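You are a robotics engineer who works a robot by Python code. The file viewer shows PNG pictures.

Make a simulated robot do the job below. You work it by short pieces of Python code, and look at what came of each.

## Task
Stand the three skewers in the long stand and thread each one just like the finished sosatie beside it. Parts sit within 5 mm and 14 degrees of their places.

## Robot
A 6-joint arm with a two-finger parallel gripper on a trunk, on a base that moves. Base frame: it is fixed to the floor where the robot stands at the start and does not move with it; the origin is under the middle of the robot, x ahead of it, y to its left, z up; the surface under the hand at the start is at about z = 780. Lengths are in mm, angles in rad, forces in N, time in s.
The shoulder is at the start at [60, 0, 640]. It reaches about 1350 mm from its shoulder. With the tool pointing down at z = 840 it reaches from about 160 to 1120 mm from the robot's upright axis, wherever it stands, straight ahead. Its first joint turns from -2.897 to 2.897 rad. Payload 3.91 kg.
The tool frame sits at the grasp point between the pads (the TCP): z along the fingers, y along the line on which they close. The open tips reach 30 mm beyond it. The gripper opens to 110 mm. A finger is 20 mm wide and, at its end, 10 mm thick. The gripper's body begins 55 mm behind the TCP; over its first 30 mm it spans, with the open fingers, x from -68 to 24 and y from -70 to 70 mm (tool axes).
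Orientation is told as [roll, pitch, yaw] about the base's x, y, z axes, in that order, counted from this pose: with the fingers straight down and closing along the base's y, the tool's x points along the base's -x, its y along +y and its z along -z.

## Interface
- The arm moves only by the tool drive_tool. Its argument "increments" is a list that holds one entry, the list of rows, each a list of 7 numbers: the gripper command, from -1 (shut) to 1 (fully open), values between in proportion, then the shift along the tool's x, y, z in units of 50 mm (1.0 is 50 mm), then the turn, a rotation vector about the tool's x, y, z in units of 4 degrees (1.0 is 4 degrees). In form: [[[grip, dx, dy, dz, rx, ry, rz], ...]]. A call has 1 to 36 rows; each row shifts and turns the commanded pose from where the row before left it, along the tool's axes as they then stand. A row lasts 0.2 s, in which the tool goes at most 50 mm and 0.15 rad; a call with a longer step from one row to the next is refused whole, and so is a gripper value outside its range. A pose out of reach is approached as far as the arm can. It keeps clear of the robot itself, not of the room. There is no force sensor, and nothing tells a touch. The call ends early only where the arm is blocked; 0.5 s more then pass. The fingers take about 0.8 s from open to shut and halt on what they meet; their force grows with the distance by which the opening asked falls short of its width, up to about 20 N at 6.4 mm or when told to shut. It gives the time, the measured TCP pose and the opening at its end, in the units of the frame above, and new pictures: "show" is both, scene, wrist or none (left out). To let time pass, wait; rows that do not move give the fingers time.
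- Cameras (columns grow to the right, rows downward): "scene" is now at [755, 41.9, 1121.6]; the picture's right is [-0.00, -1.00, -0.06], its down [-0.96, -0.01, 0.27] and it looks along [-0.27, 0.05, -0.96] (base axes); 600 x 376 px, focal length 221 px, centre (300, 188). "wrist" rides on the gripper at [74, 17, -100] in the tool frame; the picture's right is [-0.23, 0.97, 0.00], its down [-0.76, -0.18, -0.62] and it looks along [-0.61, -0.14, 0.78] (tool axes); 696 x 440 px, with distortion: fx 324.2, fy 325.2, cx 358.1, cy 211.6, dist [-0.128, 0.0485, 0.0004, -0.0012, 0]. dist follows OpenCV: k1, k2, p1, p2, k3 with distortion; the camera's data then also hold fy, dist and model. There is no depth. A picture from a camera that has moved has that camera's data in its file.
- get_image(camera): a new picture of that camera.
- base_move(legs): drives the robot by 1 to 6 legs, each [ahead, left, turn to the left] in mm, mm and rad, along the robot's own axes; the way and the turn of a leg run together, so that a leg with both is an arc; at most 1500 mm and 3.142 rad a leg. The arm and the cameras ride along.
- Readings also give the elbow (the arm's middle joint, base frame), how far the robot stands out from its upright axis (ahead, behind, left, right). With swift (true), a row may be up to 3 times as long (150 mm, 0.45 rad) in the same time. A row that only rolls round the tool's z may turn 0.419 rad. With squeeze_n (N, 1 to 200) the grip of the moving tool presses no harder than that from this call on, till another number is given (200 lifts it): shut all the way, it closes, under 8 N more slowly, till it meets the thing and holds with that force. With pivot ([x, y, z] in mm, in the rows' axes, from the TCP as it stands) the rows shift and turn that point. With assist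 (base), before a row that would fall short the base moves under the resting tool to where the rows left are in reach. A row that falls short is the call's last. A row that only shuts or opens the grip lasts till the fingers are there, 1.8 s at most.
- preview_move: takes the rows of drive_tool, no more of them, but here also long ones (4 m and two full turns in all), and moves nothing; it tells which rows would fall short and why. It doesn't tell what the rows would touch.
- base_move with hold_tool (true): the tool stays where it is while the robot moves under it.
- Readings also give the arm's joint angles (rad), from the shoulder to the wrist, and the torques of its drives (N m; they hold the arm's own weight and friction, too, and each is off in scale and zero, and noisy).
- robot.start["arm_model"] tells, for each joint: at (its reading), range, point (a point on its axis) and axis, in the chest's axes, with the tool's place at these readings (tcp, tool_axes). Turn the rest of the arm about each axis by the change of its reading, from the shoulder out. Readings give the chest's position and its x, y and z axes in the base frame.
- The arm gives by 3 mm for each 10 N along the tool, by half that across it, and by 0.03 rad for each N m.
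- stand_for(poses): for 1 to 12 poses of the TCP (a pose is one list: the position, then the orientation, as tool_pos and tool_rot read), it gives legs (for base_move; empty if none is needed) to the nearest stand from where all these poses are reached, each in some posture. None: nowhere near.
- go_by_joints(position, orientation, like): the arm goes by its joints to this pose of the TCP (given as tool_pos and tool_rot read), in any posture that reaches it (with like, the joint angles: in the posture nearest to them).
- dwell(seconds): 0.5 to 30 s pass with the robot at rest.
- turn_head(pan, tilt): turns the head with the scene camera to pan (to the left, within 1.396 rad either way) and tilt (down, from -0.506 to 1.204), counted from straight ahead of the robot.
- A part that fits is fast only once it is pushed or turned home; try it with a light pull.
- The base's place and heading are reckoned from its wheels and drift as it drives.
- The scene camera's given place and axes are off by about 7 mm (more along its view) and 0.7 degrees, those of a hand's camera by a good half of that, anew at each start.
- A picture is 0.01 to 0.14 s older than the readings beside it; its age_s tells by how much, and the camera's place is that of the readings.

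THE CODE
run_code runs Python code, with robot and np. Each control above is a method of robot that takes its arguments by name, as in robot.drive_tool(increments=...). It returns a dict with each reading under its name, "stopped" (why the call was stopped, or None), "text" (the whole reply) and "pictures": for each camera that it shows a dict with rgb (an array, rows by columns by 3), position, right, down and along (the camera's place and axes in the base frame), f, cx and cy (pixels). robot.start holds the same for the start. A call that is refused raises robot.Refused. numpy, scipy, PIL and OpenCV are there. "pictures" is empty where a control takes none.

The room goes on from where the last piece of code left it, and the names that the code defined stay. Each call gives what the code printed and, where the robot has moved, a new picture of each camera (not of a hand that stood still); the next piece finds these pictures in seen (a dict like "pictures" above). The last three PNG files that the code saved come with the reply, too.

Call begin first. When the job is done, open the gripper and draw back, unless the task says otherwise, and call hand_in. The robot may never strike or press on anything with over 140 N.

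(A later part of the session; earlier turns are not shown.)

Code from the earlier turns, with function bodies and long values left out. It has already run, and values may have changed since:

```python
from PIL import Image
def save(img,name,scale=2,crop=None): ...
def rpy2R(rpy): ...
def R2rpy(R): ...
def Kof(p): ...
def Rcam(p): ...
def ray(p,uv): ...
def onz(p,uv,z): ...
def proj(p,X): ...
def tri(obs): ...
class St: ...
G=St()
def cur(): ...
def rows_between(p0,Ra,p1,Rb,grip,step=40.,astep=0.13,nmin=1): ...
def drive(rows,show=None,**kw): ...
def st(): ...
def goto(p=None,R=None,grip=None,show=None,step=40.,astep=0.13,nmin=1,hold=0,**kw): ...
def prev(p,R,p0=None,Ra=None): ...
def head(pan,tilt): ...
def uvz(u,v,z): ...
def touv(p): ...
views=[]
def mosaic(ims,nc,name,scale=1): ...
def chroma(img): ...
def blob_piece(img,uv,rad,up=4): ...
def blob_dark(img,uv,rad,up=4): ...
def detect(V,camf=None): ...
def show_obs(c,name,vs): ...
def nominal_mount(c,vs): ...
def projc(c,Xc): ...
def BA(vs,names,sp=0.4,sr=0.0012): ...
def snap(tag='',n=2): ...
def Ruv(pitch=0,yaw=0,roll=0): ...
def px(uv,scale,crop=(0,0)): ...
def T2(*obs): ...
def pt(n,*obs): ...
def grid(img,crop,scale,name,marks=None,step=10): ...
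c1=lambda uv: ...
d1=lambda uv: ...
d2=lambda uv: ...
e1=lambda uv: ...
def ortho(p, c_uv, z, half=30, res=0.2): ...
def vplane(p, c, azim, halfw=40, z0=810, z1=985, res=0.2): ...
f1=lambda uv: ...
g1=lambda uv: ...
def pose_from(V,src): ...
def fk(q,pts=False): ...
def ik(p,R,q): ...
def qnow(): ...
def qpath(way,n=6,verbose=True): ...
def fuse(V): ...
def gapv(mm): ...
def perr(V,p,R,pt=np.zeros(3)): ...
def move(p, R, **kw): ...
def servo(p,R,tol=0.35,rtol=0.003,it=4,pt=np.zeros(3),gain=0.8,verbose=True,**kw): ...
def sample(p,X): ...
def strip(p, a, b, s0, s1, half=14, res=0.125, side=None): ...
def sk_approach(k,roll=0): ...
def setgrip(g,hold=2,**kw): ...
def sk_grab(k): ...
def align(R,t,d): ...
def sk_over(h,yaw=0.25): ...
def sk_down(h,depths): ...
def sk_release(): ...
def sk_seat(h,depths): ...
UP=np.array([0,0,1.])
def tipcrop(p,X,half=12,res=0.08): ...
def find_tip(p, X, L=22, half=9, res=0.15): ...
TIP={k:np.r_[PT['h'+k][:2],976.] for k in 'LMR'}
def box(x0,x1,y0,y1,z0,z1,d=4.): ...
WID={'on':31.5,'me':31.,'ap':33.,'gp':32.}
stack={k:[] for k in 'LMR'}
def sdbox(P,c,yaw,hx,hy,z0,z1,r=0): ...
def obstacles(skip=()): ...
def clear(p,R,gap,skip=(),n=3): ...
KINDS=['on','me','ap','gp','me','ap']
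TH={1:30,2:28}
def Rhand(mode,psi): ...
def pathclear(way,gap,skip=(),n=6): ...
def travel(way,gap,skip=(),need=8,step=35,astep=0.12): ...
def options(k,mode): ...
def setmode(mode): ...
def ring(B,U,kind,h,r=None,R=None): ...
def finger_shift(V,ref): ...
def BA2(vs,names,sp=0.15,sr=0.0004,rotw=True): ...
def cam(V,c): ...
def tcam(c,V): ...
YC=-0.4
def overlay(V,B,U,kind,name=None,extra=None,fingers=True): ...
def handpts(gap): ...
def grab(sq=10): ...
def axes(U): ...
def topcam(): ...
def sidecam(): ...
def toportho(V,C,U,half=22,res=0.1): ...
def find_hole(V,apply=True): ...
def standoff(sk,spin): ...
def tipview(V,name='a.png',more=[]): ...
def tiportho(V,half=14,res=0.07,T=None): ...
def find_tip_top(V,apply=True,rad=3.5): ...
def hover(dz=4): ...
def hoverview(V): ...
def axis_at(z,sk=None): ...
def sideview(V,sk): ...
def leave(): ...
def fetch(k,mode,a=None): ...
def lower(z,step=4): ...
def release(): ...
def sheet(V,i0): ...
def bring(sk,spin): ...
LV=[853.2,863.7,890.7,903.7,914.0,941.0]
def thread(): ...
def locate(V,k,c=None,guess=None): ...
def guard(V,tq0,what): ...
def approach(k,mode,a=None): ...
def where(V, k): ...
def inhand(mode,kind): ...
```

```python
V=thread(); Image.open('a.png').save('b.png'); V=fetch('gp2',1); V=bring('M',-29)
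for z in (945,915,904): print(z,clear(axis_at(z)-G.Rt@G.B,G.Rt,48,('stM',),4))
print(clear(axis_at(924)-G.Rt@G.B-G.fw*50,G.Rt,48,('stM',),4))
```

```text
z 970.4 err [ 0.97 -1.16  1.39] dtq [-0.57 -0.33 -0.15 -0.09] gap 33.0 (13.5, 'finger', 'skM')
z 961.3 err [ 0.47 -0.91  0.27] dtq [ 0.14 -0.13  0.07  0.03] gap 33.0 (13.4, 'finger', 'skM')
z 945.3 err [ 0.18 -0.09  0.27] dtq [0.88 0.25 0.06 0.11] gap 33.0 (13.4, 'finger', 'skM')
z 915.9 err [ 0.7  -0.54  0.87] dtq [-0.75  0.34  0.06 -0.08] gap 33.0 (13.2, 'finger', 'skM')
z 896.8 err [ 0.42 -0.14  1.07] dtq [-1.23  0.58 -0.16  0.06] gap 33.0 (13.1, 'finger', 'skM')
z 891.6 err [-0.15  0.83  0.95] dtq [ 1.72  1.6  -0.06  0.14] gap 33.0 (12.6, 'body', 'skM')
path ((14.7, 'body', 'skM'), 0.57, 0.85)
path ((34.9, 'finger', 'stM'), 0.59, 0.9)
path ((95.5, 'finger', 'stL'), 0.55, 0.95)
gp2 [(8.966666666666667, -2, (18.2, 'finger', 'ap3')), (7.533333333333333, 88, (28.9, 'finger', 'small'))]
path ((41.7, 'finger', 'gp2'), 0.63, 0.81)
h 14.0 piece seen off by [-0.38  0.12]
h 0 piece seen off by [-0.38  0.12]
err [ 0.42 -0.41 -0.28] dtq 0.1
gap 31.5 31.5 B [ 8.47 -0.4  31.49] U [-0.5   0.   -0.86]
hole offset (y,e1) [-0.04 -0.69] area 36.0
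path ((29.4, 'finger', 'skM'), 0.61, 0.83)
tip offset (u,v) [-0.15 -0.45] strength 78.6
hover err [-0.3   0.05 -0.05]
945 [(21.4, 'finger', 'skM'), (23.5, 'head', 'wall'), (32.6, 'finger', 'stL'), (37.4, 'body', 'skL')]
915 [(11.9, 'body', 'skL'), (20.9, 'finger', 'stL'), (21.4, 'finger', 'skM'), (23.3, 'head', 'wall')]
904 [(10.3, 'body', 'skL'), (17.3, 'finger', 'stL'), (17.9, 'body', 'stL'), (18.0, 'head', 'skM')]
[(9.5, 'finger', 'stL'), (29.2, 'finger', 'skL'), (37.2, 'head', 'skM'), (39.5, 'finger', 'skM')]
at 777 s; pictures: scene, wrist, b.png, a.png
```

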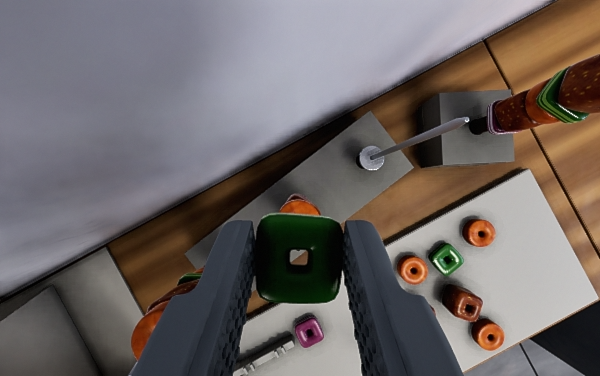

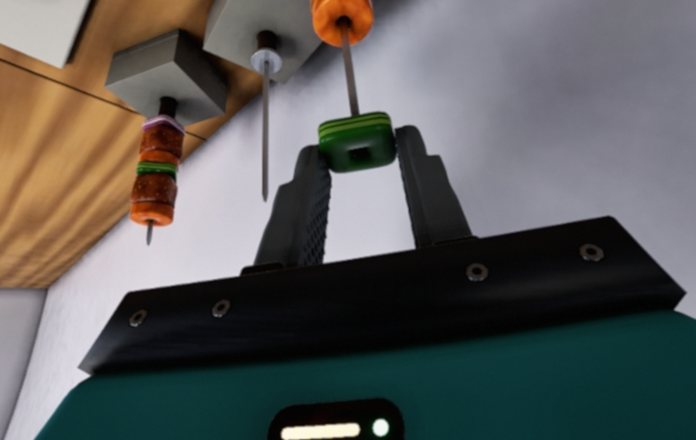

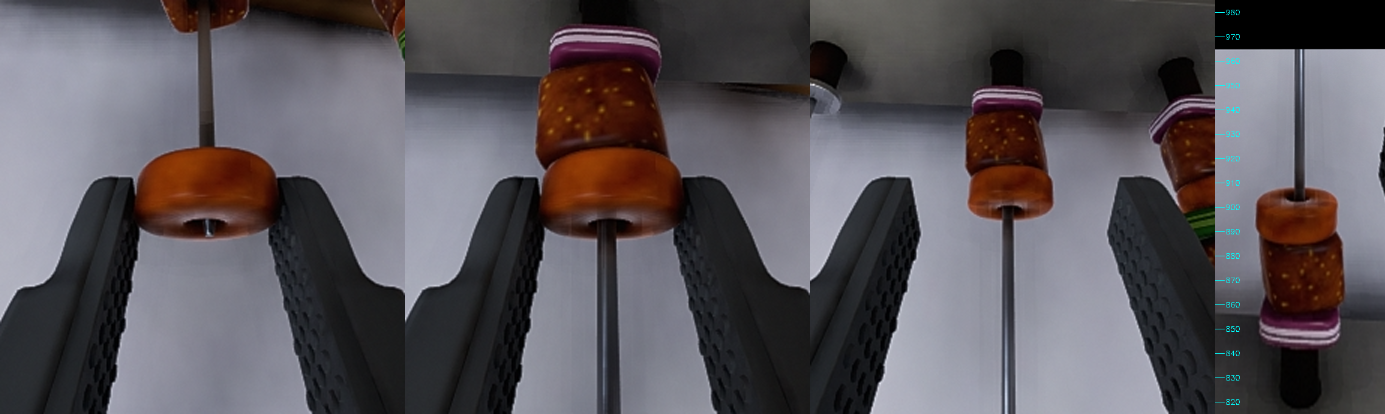

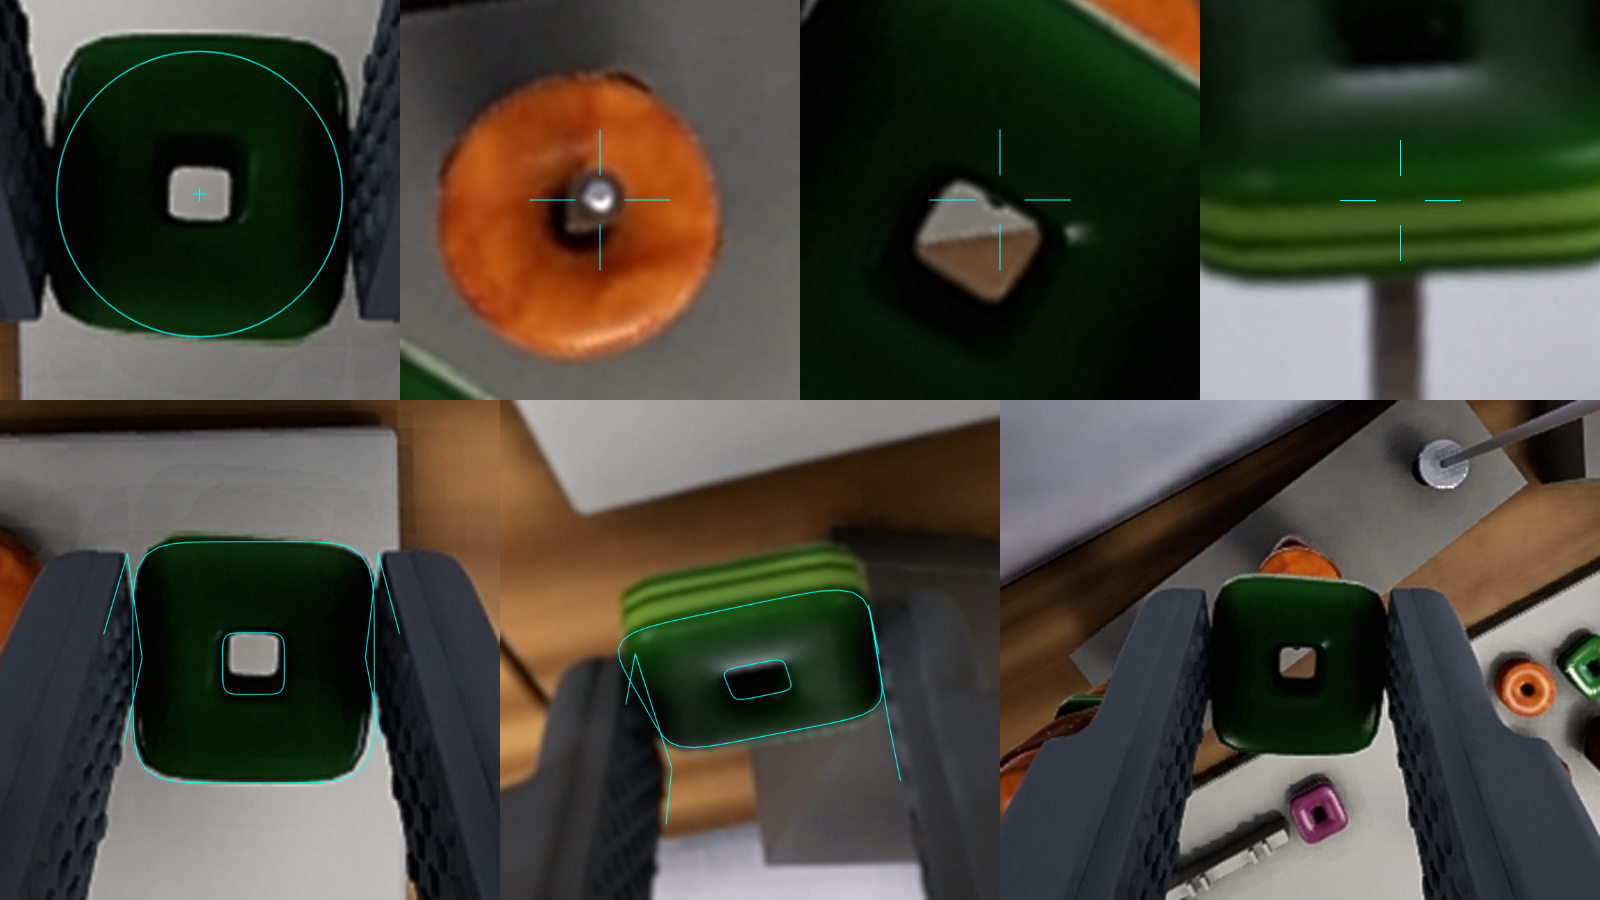

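```python
def release():
    setgrip(gapv(WID[G.k[:2]]+5),2); setgrip(gapv(46),1)
    stack[G.sk].append(G.k)
    p=G.cp-G.bp
    way=[(p-G.fw*12+UP*4,G.Rt),(p-G.fw*50+UP*20,G.Rt)]
    if G.mode==1: way=[(p-G.fw*6+UP*8,G.Rt),(p-G.fw*20+UP*32,G.Rt),(p-G.fw*20-uvz(35,3,0)+UP*36,G.Rt)]
    travel(way,46,skip=('st'+G.sk,),need=4,step=10)
    return snap('released')
def respin(spin):
    move(TIP[G.sk]+UP*10-G.Rt@G.B,G.Rt,step=6)
    G.Rt=align(Rhand(G.mode,np.radians(spin)),G.U,UP); G.fw=uvz(np.cos(np.radians(spin)),np.sin(np.radians(spin)),0)
    return hover()
V=respin(-24); print(clear(axis_at(904)-G.Rt@G.B,G.Rt,48,('stM',),4)); V=thread()
```

```text
hover err [0.67 0.38 0.09]
[(14.8, 'body', 'skL'), (17.9, 'body', 'stL'), (18.0, 'finger', 'stL'), (18.0, 'head', 'skM')]
z 969.3 err [-0.29  0.25  0.3 ] dtq [-0.06 -0.64 -0.06  0.01] gap 31.5 (13.5, 'finger', 'skM')
z 960.4 err [-0.15 -0.89 -0.6 ] dtq [-0.56  0.08  0.    0.01] gap 31.5 (13.5, 'finger', 'skM')
z 944.6 err [-0.89 -0.58 -0.4 ] dtq [0.19 0.04 0.03 0.06] gap 31.5 (13.5, 'finger', 'skM')
z 914.8 err [ 0.09 -1.   -0.2 ] dtq [-1.11  0.53 -0.12 -0.01] gap 31.5 (13.5, 'finger', 'skM')
z 908.8 err [ 0.21 -0.07  0.11] dtq [ 0.59 -0.73  0.02  0.04] gap 31.5 (13.5, 'finger', 'skM')
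z 904.9 err [-0.36 -0.91  0.31] dtq [-0.66  0.33  0.    0.12] gap 31.5 (13.5, 'finger', 'skM')
path ((15.3, 'body', 'skL'), 0.66, 0.75)
at 796 s; pictures: scene, wrist, a.png
```

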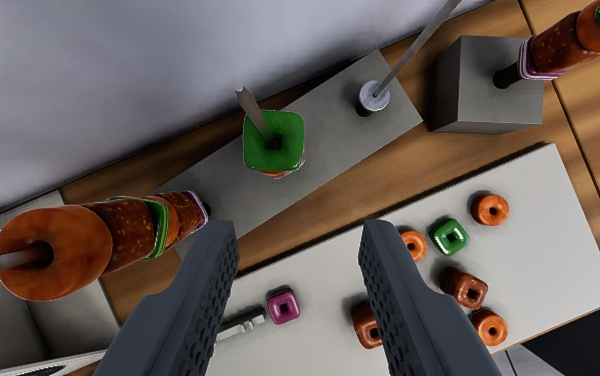

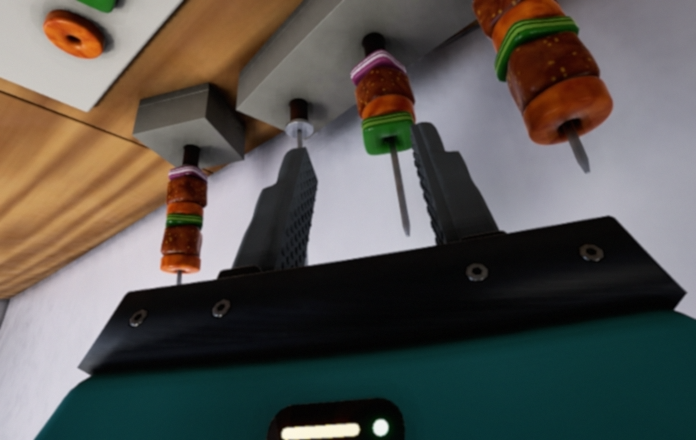

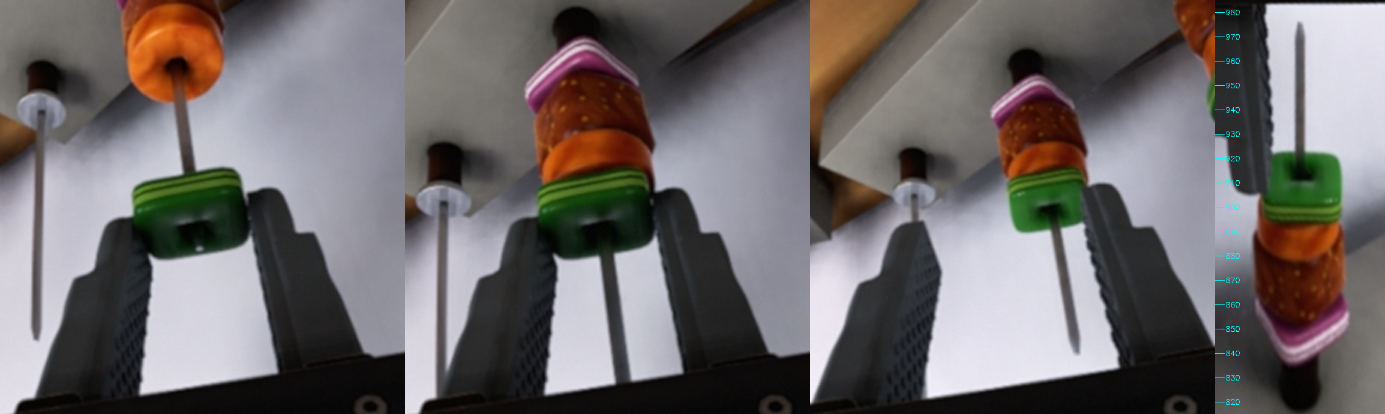

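```python
V=fetch('me2',1); V=bring('M',-12)
```

```text
path ((41.0, 'finger', 'stL'), 0.57, 0.81)
me2 [(7.533333333333333, 88, (17.3, 'finger', 'me3')), (7.466666666666667, -92, (21.1, 'finger', 'me3'))]
path ((26.1, 'finger', 'me2'), 0.38, 0.83)
h 31.0 piece seen off by [0.12 0.88]
h 0 piece seen off by [0.12 1.12]
err [-0.6   0.5  -0.14] dtq 0.7
gap 30.5 30.5 B [ 9.66 -0.4  32.47] U [-0.5   0.   -0.87]
hole offset (y,e1) [ 0.34 -0.21] area 4.4
path ((30.2, 'finger', 'skM'), 0.47, 0.9)
tip offset (u,v) [ 0.35 -0.05] strength 38.1
hover err [0.63 0.47 0.75]
at 828 s; pictures: scene, wrist, a.png
```

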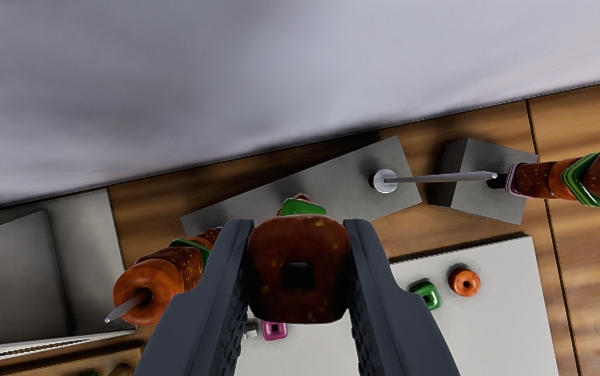

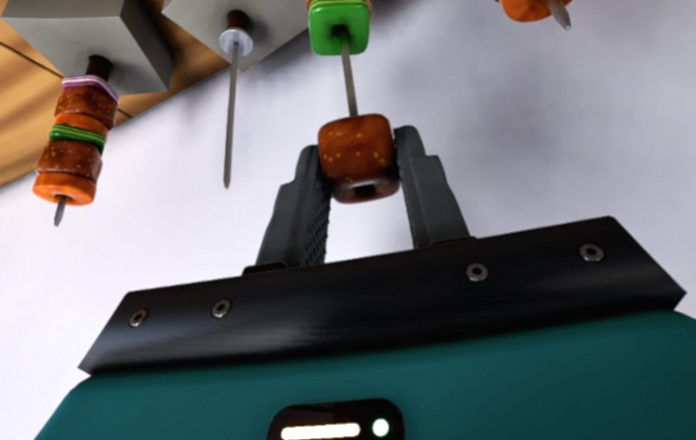

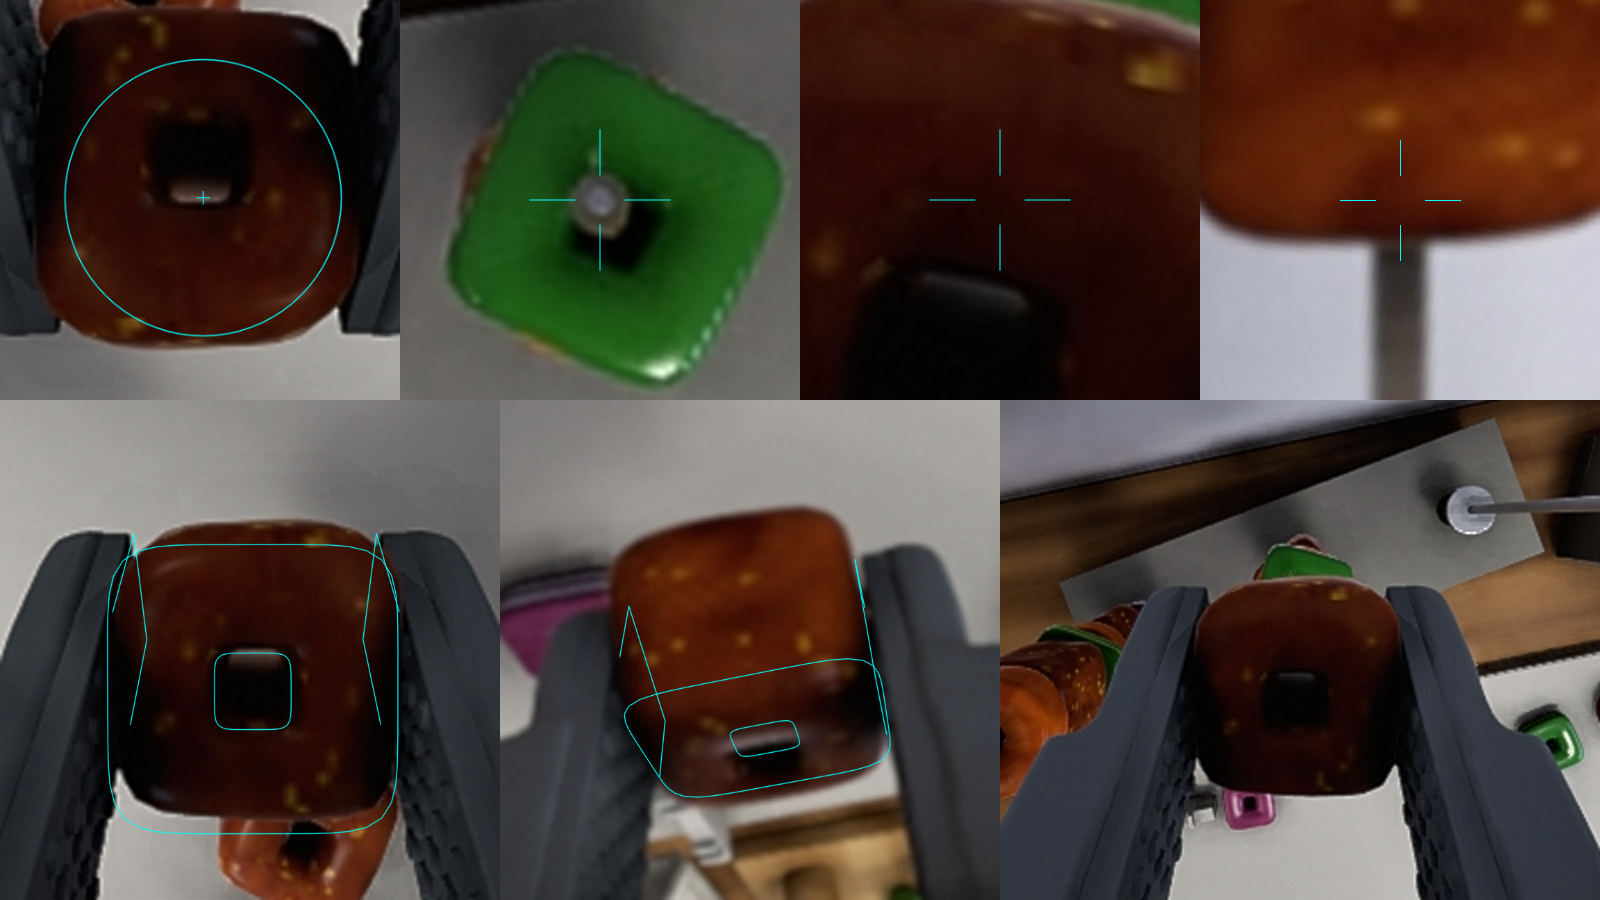

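```python
_fh=find_hole
def find_hole(V,apply=True): return _fh(V,apply and not(G.mode==1 and G.k[:2]=='me'))
e1,e2=axes(G.U); G.B=G.B+0.85*e1; G.B[1]=YC
V=hover(); V=thread(); Image.open('a.png').save('b.png'); V=fetch('ap6',1); V=bring('M',5)
```

```text
hover err [-0.19  0.07 -0.26]
z 968.5 err [-0.84 -0.4  -0.55] dtq [-0.94  0.13  0.07  0.15] gap 30.5 (13.5, 'finger', 'skM')
z 961.4 err [-0.45  0.85  0.35] dtq [-0.06  0.32  0.13  0.11] gap 30.5 (13.5, 'finger', 'skM')
z 944.3 err [ 0.76  0.03 -0.74] dtq [-0.07 -0.4  -0.14 -0.41] gap 30.5 (13.5, 'finger', 'skM')
z 918.9 err [-0.68 -0.22 -0.05] dtq [0.23 0.93 0.05 0.14] gap 30.5 (13.4, 'finger', 'skM')
z 914.7 err [ 0.5  -0.16 -0.4 ] dtq [-0.02  0.21  0.05  0.12] gap 30.5 (13.4, 'finger', 'skM')
path ((20.4, 'finger', 'skM'), 0.68, 0.77)
path ((35.2, 'finger', 'stM'), 0.59, 0.83)
ap6 [(9.0, 0, (25.8, 'finger', 'me4')), (8.75, 15, (32.2, 'finger', 'me4'))]
path ((38.8, 'finger', 'ap6'), 0.35, 0.83)
h 17.0 piece seen off by [0.38 0.12]
h 0 piece seen off by [0.12 0.12]
err [ 0.04  0.93 -0.4 ] dtq 1.0
gap 33.4 33.4 B [ 7.21 -0.4  32.09] U [-0.5   0.   -0.87]
hole offset (y,e1) [-0.05 -0.08] area 25.4
path ((30.1, 'finger', 'skM'), 0.37, 0.84)
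tip offset (u,v) [-0.05 -0.05] strength 49.7
hover err [ 0.23  0.45 -0.07]
at 871 s; pictures: scene, wrist, b.png, a.png
```

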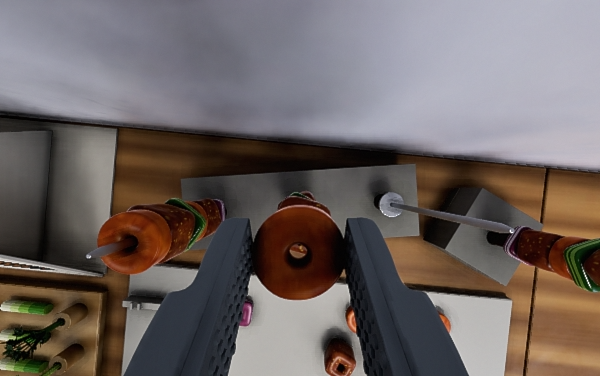

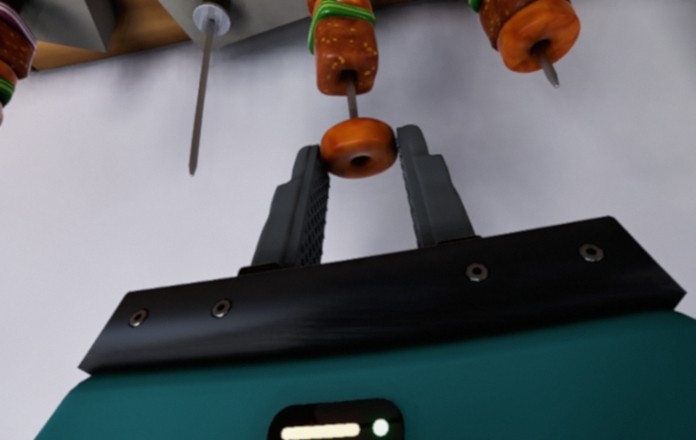

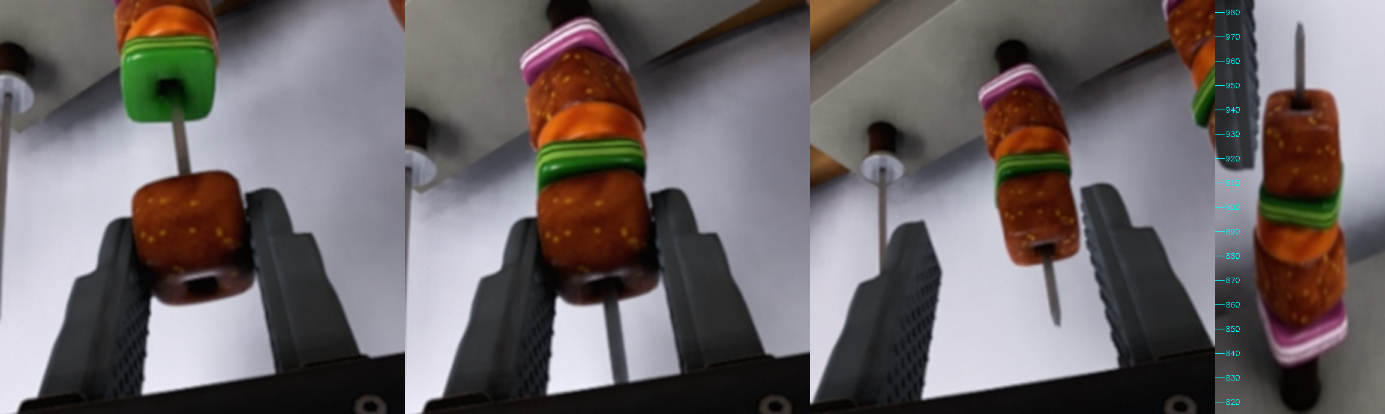

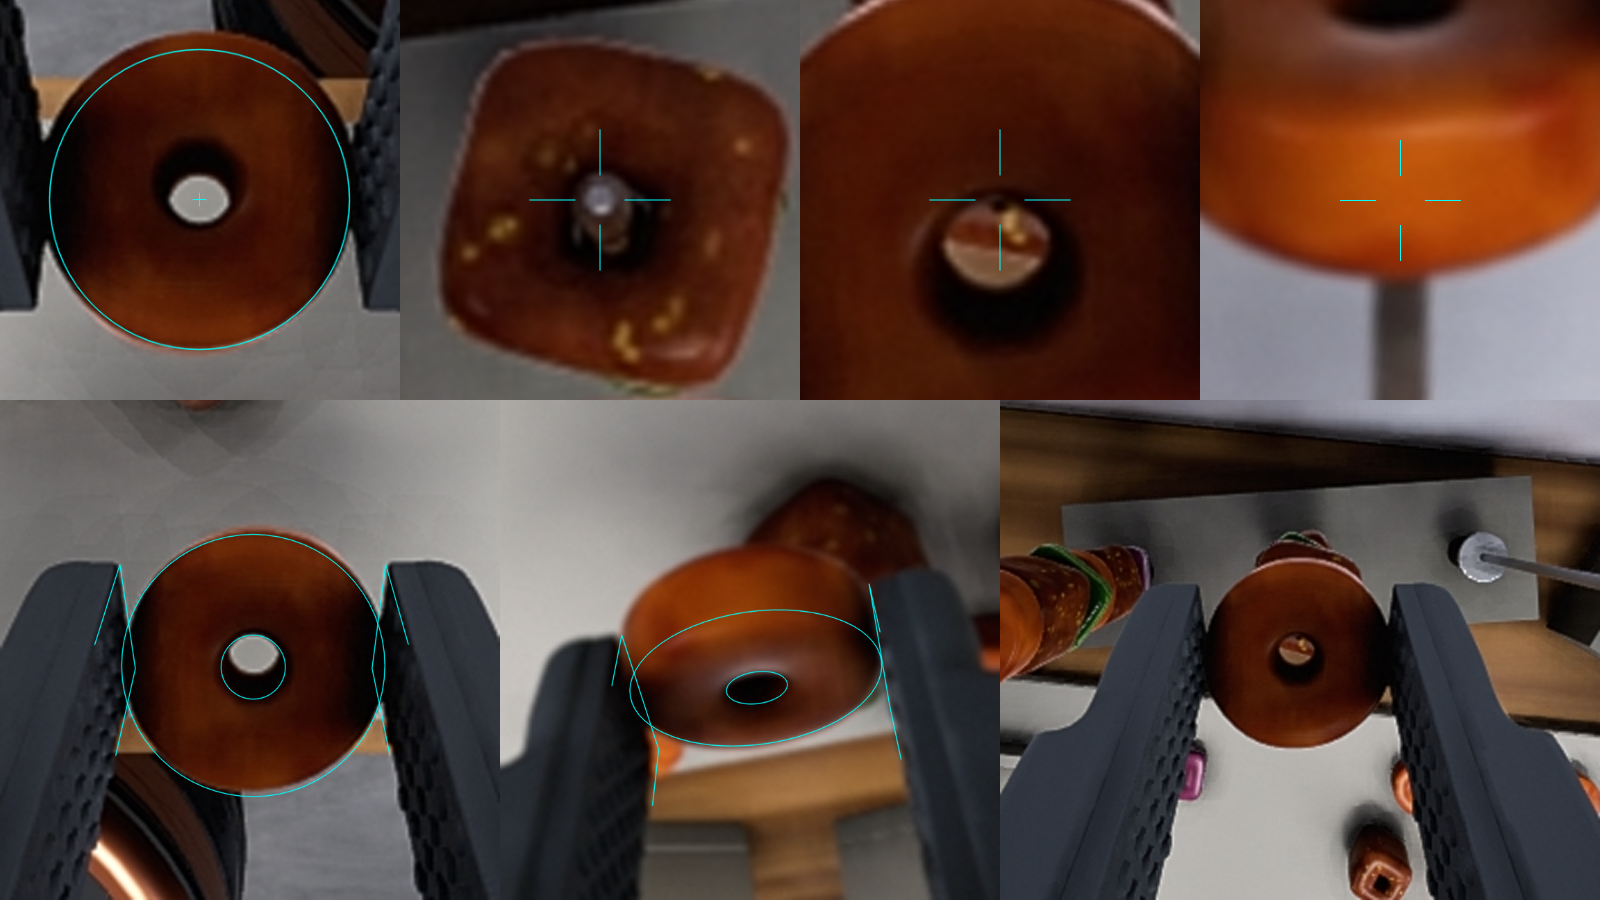

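```python
V=thread()
for th in (28,31):
    TH[2]=th; TH[1]=th+2
    for i,(kind,sp) in enumerate(zip(KINDS,[8.7,24,8,-24,-12,3])):
        mode=2 if i<3 else 1; B,_=inhand(mode,kind); R=Rhand(mode,np.radians(sp))
        print(th,kind,clear(axis_at(LV[i],'R')-R@B,R,46,(),4))
    for k,m in (('on1',2),('me3',2),('me4',2),('ap2',2),('ap3',2),('gp1',1)): print(k,options(k,m)[:2])
```

```text
z 968.4 err [-0.83 -0.2  -0.56] dtq [ 0.95 -0.71 -0.17  0.1 ] gap 33.4 (13.5, 'finger', 'skM')
z 959.2 err [ 0.14  0.37 -1.76] dtq [-2.01  0.23  0.08  0.  ] gap 33.4 (13.5, 'finger', 'skM')
z 944.4 err [ 0.16  0.26 -1.57] dtq [ 0.72 -0.08 -0.03  0.04] gap 33.4 (13.5, 'finger', 'skM')
z 941.5 err [-0.73 -0.39 -1.48] dtq [-0.14  0.68 -0.13  0.  ] gap 33.4 (13.5, 'finger', 'skM')
path ((20.4, 'finger', 'skM'), 0.73, 0.87)
28 on [(12.4, 'body', 'skR'), (12.5, 'wcam', 'skR'), (13.2, 'body', 'stM'), (20.3, 'finger', 'skR')]
28 me [(11.8, 'body', 'skR'), (19.6, 'wcam', 'wall'), (20.5, 'finger', 'skR'), (24.5, 'wcam', 'skR')]
28 ap [(13.3, 'body', 'skR'), (20.3, 'finger', 'skR'), (28.0, 'wcam', 'wall'), (29.3, 'finger', 'stM')]
28 gp [(9.7, 'head', 'wall'), (14.6, 'body', 'skM'), (17.3, 'head', 'skR'), (18.1, 'body', 'stM')]
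28 me [(13.3, 'head', 'wall'), (20.2, 'finger', 'skR'), (24.1, 'finger', 'stM'), (28.6, 'head', 'skR')]
28 ap [(18.3, 'head', 'wall'), (20.4, 'finger', 'skR'), (31.3, 'finger', 'stM'), (44.6, 'finger', 'wall')]
on1 [(7.516666666666667, 89, (11.2, 'head', 'me3')), (-4.516666666666667, -1, (-4.5, 'finger', 'rest1'))]
me3 [(4.233333333333333, 64, (5.3, 'finger', 'ap2'))]
me4 [(1.6166666666666667, 137, (3.9, 'finger', 'me3')), (1.2166666666666668, 47, (2.0, 'finger', 'gp1'))]
ap2 [(1.85, 75, (3.1, 'finger', 'me3')), (1.1, 90, (2.6, 'finger', 'me3'))]
ap3 [(7.75, 75, (13.7, 'finger', 'gp1')), (7.5, 90, (19.8, 'finger', 'gp1'))]
gp1 [(-2.3666666666666667, 100, (-0.7, 'finger', 'me4')), (-4.666666666666667, 10, (-4.5, 'finger', 'ap2'))]
31 on [(14.6, 'wcam', 'skR'), (15.3, 'body', 'stM'), (17.1, 'body', 'skR'), (20.3, 'finger', 'skR')]
31 me [(16.5, 'body', 'skR'), (20.5, 'finger', 'skR'), (25.4, 'wcam', 'skR'), (25.5, 'body', 'sample')]
31 ap [(17.3, 'body', 'skR'), (20.3, 'finger', 'skR'), (29.3, 'finger', 'stM'), (30.3, 'body', 'stM')]
31 gp [(14.5, 'body', 'skM'), (15.2, 'body', 'stM'), (15.6, 'head', 'wall'), (16.9, 'head', 'skR')]
31 me [(19.6, 'head', 'wall'), (20.2, 'finger', 'skR'), (23.7, 'finger', 'stM'), (28.5, 'head', 'skR')]
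31 ap [(20.4, 'finger', 'skR'), (24.8, 'head', 'wall'), (31.2, 'finger', 'stM'), (45.1, 'finger', 'wall')]
on1 [(4.616666666666666, 89, (6.1, 'head', 'me3')), (-4.416666666666667, -1, (-4.4, 'finger', 'rest1'))]
me3 [(4.233333333333333, 64, (5.3, 'finger', 'ap2'))]
me4 [(2.1166666666666667, 47, (2.9, 'finger', 'gp1')), (-0.8833333333333333, 137, (1.4, 'head', 'sample'))]
ap2 [(2.15, 75, (3.4, 'finger', 'me3')), (1.2999999999999998, 90, (2.8, 'finger', 'me3'))]
ap3 [(7.75, 75, (14.2, 'finger', 'gp1')), (7.5, 90, (17.6, 'head', 'tray'))]
gp1 [(-1.9666666666666668, 100, (-0.3, 'finger', 'me4')), (-4.466666666666667, 10, (-4.3, 'finger', 'ap2'))]
at 882 s; pictures: scene, wrist, a.png
```

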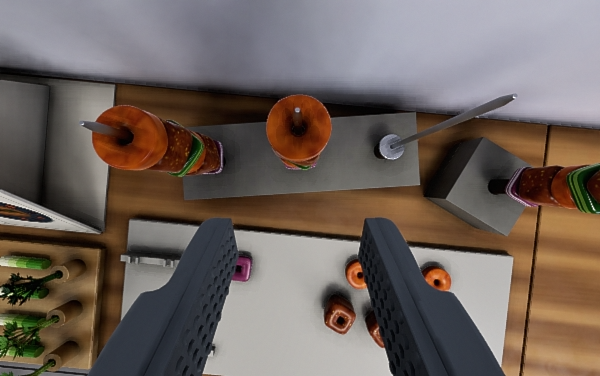

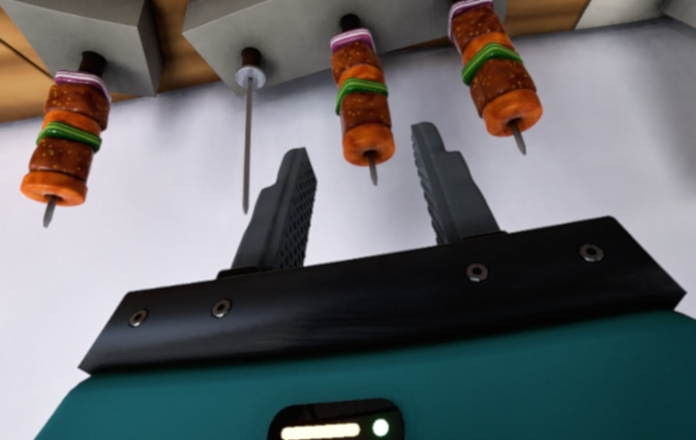

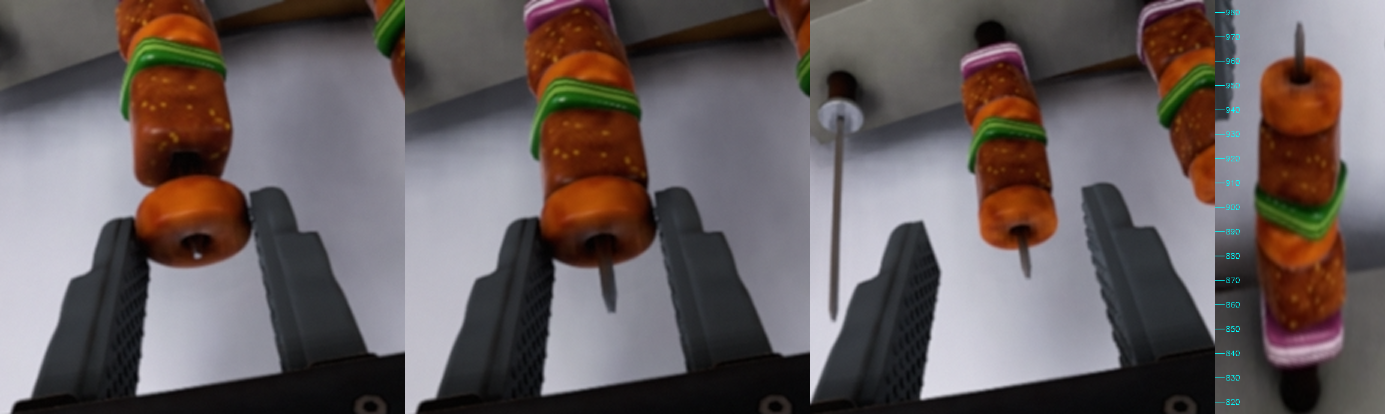

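```python
TH[2]=28; TH[1]=35
V=fetch('on1',2); V=bring('R',8.7)
```

```text
path ((47.4, 'finger', 'stM'), 0.65, 0.94)
path ((92.3, 'finger', 'stL'), 0.55, 0.96)
on1 [(7.516666666666667, 89, (11.2, 'head', 'me3')), (-4.516666666666667, -1, (-4.5, 'finger', 'rest1'))]
path ((41.5, 'finger', 'on1'), 0.45, 1.37)
h 14.0 piece seen off by [ 0.12 -0.12]
h 0 piece seen off by [-0.38 -0.12]
err [-0.79  0.35 -0.26] dtq 0.8
gap 30.5 30.5 B [-6.89 -0.4  32.06] U [ 0.47  0.   -0.88]
hole offset (y,e1) [-0.03  0.45] area 45.3
path ((29.5, 'finger', 'skR'), 0.54, 1.05)
tip offset (u,v) [-1.45  0.35] strength 52.7
hover err [-0.91  1.43 -0.32]
at 920 s; pictures: scene, wrist, a.png
```

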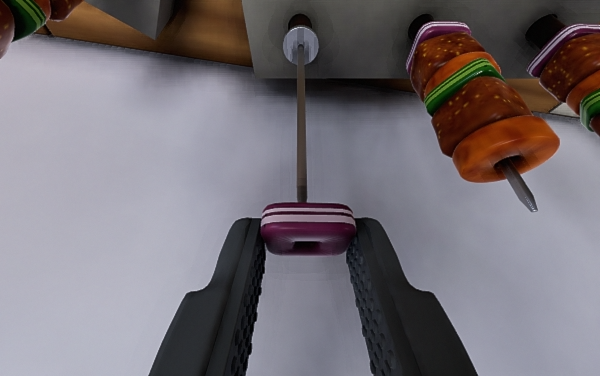

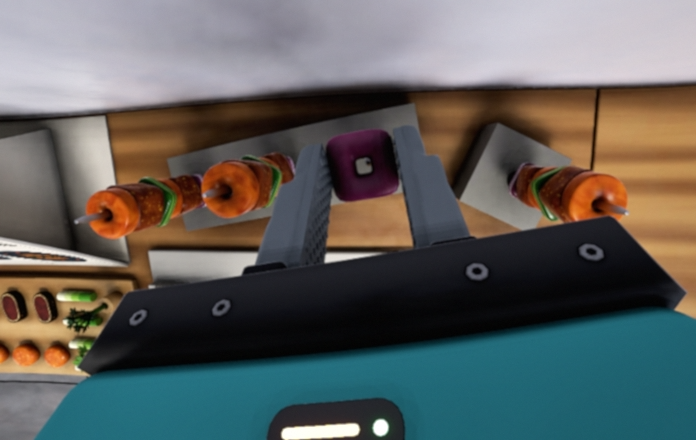

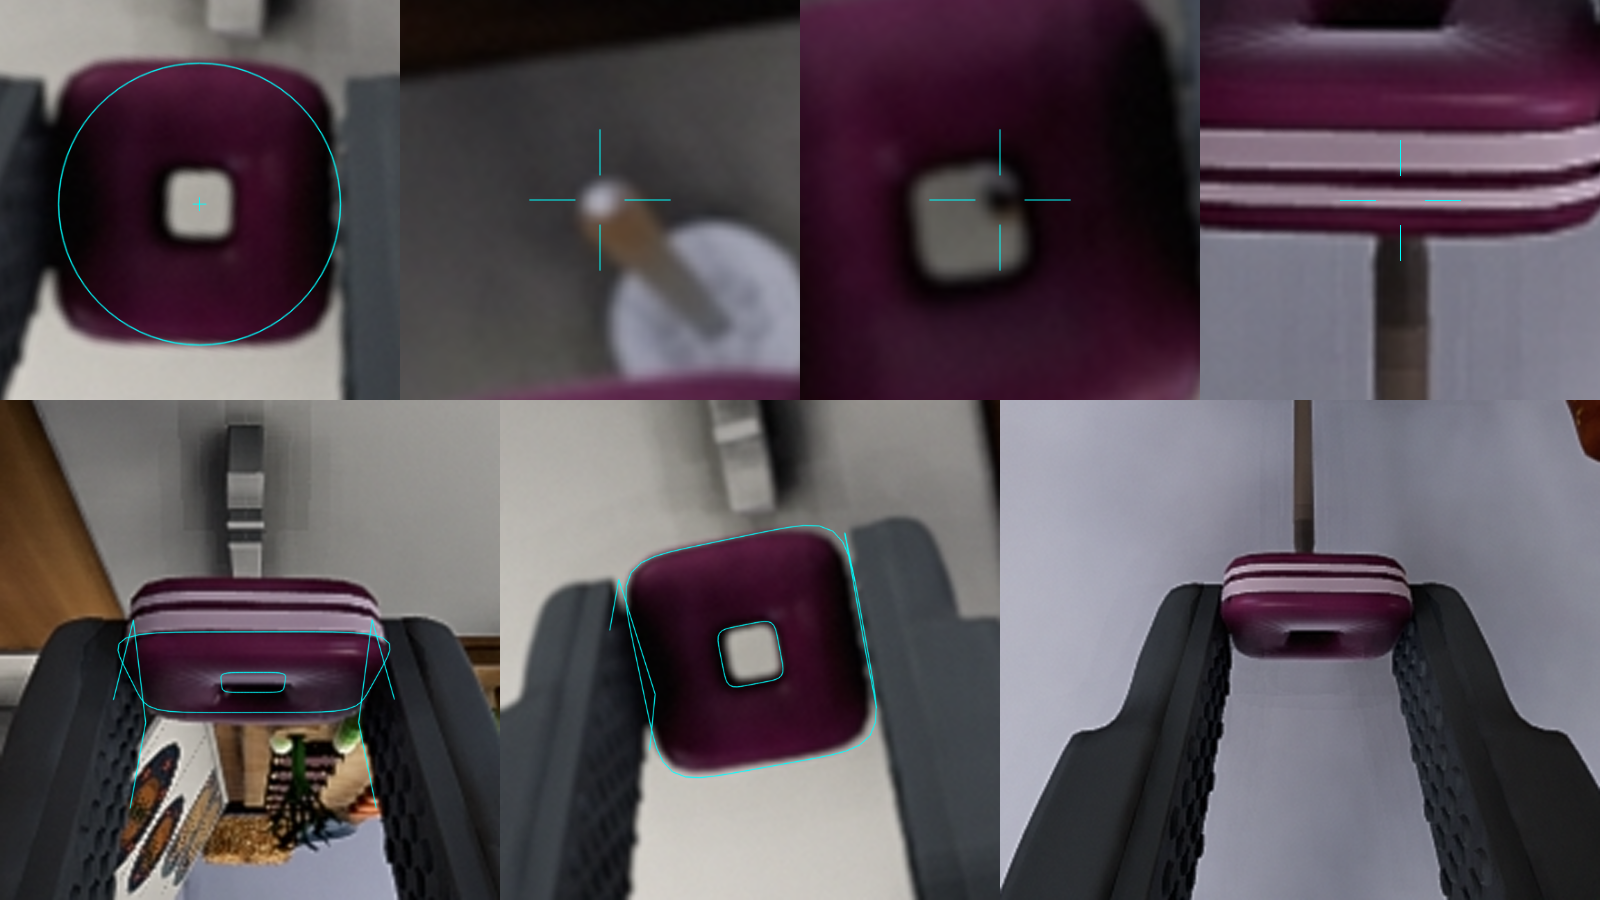

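```python
def recentre():
    T=TIP[G.sk]; p=T+UP*4-G.Rt@G.B
    for i in range(7):
        ep,_=perr(views[-1],p,G.Rt,G.B)
        if np.linalg.norm(ep[:2])<0.8: break
        G.bp-=0.45*ep; move(p,G.Rt,step=3); snap('re',1)
    ep,_=perr(views[-1],p,G.Rt,G.B); print('centred',touv(ep))
    if np.linalg.norm(ep[:2])>1.3: raise RuntimeError('not centred')
recentre(); V=thread(); Image.open('a.png').save('b.png'); TH[2]=30; V=fetch('me3',2); V=bring('R',25)
```

```text
centred [-0.07  0.32 -0.92]
z 969.0 err [-0.72 -0.36 -0.03] dtq [ 0.74 -0.45 -0.06 -0.06] gap 30.5 (13.4, 'finger', 'skR')
z 959.9 err [ 0.16 -0.58 -1.1 ] dtq [ 0.3   0.83 -0.01  0.  ] gap 30.5 (13.4, 'finger', 'skR')
z 944.1 err [ 0.37 -0.16 -0.9 ] dtq [-0.44 -1.02  0.06 -0.1 ] gap 30.5 (13.3, 'finger', 'skR')
z 914.2 err [-0.27 -0.63 -0.83] dtq [ 0.24  1.37 -0.01  0.04] gap 30.5 (13.1, 'finger', 'skR')
z 890.4 err [-1.55  0.67  0.38] dtq [-1.07 -0.62  0.02  0.11] gap 30.5 (11.8, 'body', 'skR')
z 869.8 err [-0.02  0.33 -0.21] dtq [-0.87  0.92 -0.06 -0.1 ] gap 30.5 (10.5, 'body', 'skR')
z 857.0 err [ 0.4  -0.32 -1.22] dtq [ 0.18 -0.25 -0.14  0.02] gap 30.5 (10.5, 'body', 'skR')
z 854.6 err [ 0.15  0.11 -0.61] dtq [ 0.87 -0.32  0.13  0.12] gap 30.5 (10.5, 'body', 'skR')
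path ((12.4, 'body', 'skR'), 0.67, 0.82)
path ((41.6, 'finger', 'stR'), 0.65, 0.87)
me3 [(4.233333333333333, 64, (5.3, 'finger', 'ap2'))]
path ((26.1, 'finger', 'me3'), 0.53, 1.03)
h 31.0 piece seen off by [-0.12  0.62]
h 0 piece seen off by [-0.12  0.38]
err [0.67 0.06 0.57] dtq 0.9
gap 30.5 30.5 B [-8.61 -0.4  33.9 ] U [ 0.5   0.   -0.87]
hole offset (y,e1) [ 0.05 -0.15] area 31.5
path ((31.8, 'finger', 'skR'), 0.58, 1.16)
tip offset (u,v) [ 0.05 -0.05] strength 38.4
hover err [0.49 0.04 0.45]
at 964 s; pictures: scene, wrist, b.png, a.png
```

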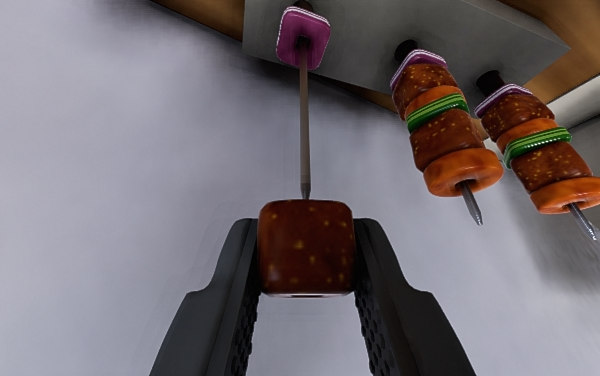

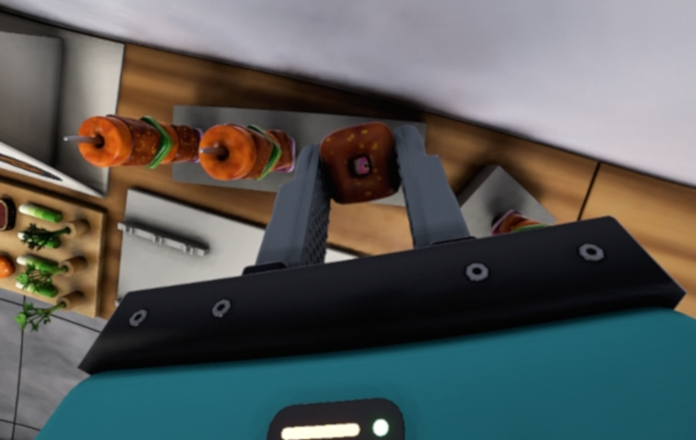

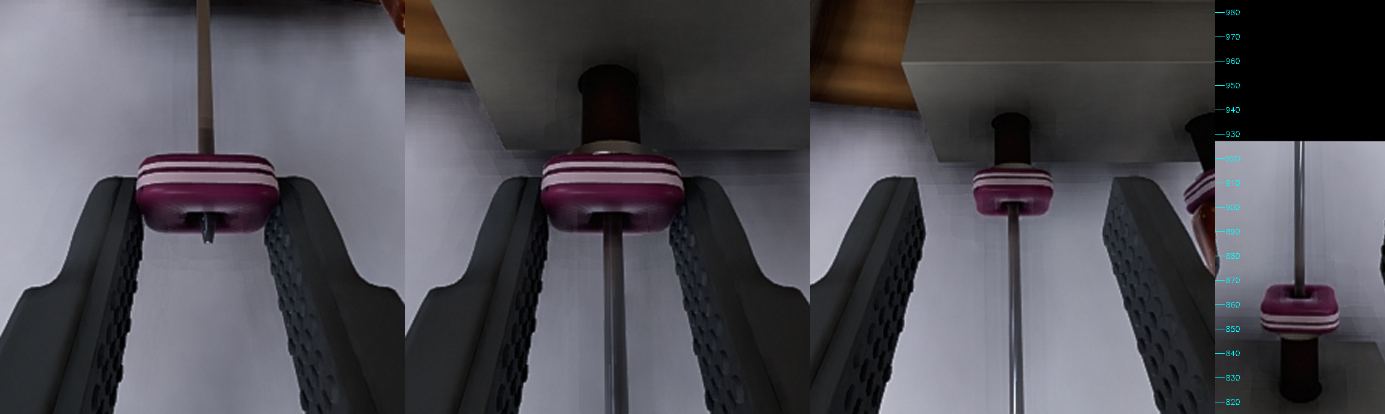

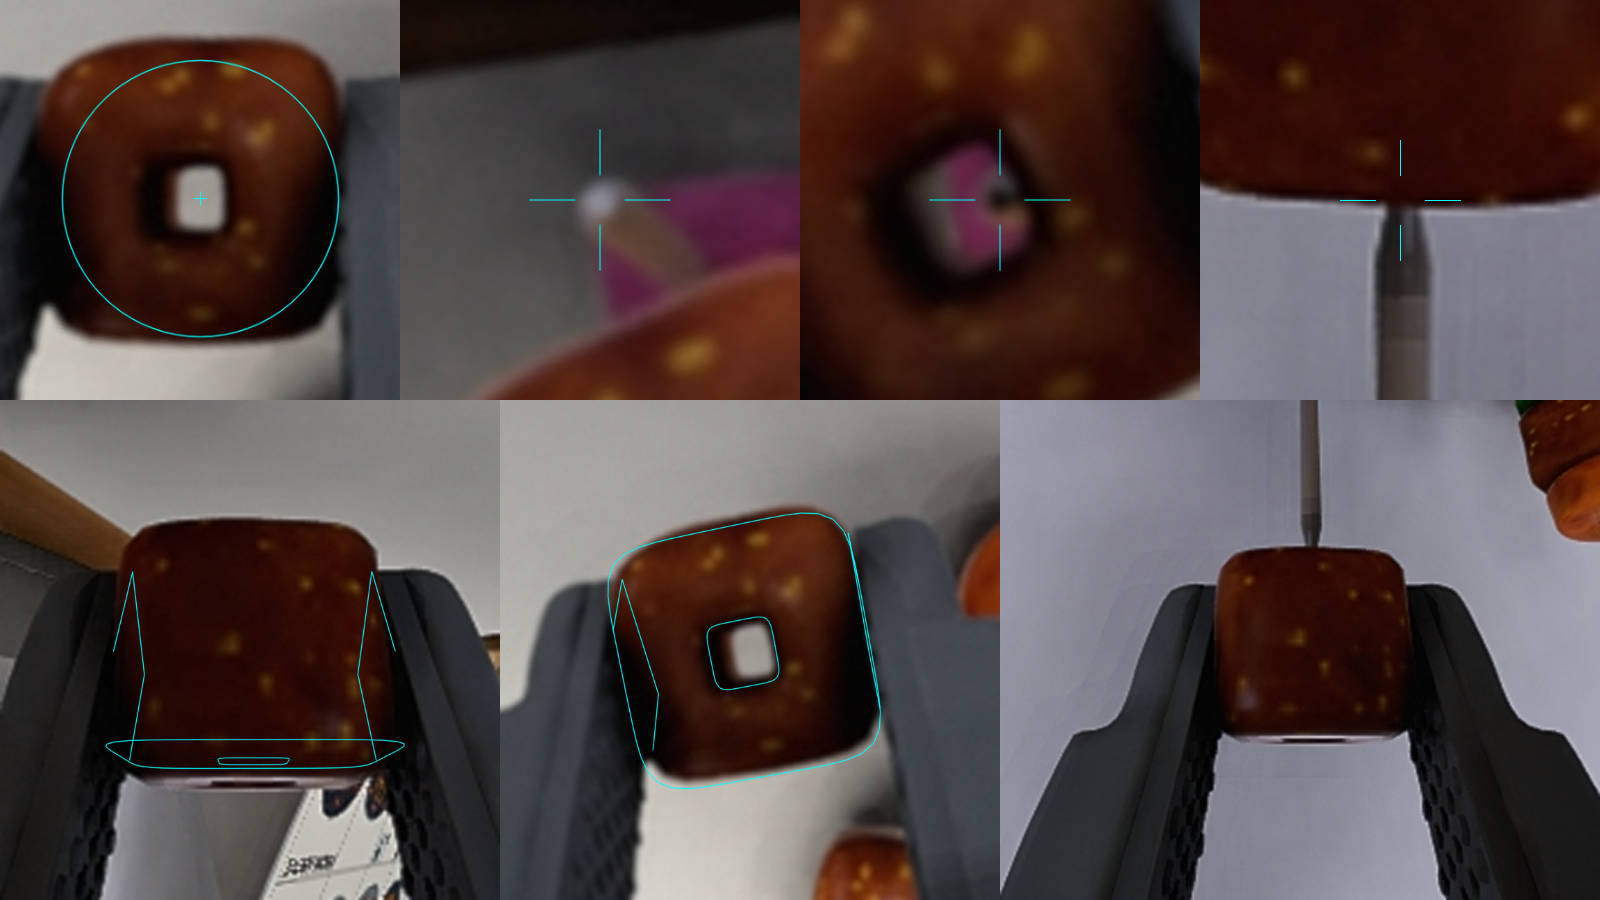

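```python
print(clear(axis_at(864)-G.Rt@G.B,G.Rt,46,('stR',),5))
recentre(); V=thread(); Image.open('a.png').save('b.png'); TH[2]=28; V=fetch('ap2',2); V=bring('R',8)
```

```text
[(14.2, 'body', 'skR'), (20.0, 'finger', 'skR'), (24.5, 'body', 'sample'), (25.2, 'wcam', 'wall'), (25.7, 'wcam', 'skR')]
centred [0.49 0.04 0.45]
z 968.7 err [-1.38 -0.23 -0.35] dtq [0.23 0.46 0.16 0.13] gap 30.5 (13.5, 'finger', 'skR')
z 960.8 err [-0.05 -0.1  -0.24] dtq [ 0.14  0.01 -0.13 -0.22] gap 30.5 (13.5, 'finger', 'skR')
z 944.9 err [-0.42  1.2  -0.06] dtq [-0.74 -0.64  0.1  -0.09] gap 30.5 (13.4, 'finger', 'skR')
z 916.0 err [ 0.22 -1.22  0.96] dtq [-0.74  0.51 -0.2   0.22] gap 30.5 (13.3, 'finger', 'skR')
z 891.0 err [-0.19  0.36  1.04] dtq [-0.86  0.74  0.05  0.05] gap 30.5 (13.1, 'finger', 'skR')
z 869.0 err [0.92 0.86 0.25] dtq [ 1.11 -0.37  0.01  0.1 ] gap 30.5 (13.0, 'finger', 'skR')
z 864.5 err [0.35 0.57 0.  ] dtq [-1.03  0.16  0.14 -0.04] gap 30.5 (13.0, 'finger', 'skR')
path ((16.0, 'body', 'skR'), 0.76, 0.95)
path ((32.3, 'finger', 'stR'), 0.69, 1.01)
ap2 [(7.449999999999999, 75, (8.7, 'head', 'ap3')), (6.3, 90, (7.8, 'finger', 'me4'))]
path ((37.4, 'finger', 'me4'), 0.45, 1.16)
h 17.0 piece seen off by [ 0.38 -0.12]
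h 0 piece seen off by [ 0.12 -0.12]
err [ 0.75 -0.18  0.38] dtq 1.4
gap 32.9 32.9 B [-7.44 -0.4  32.71] U [ 0.47  0.   -0.88]
hole offset (y,e1) [0.06 0.01] area 35.5
path ((30.2, 'finger', 'skR'), 0.53, 1.04)
tip offset (u,v) [0.15 0.05] strength 54.5
hover err [-0.1  -0.31  1.07]
at 1006 s; pictures: scene, wrist, b.png, a.png
```

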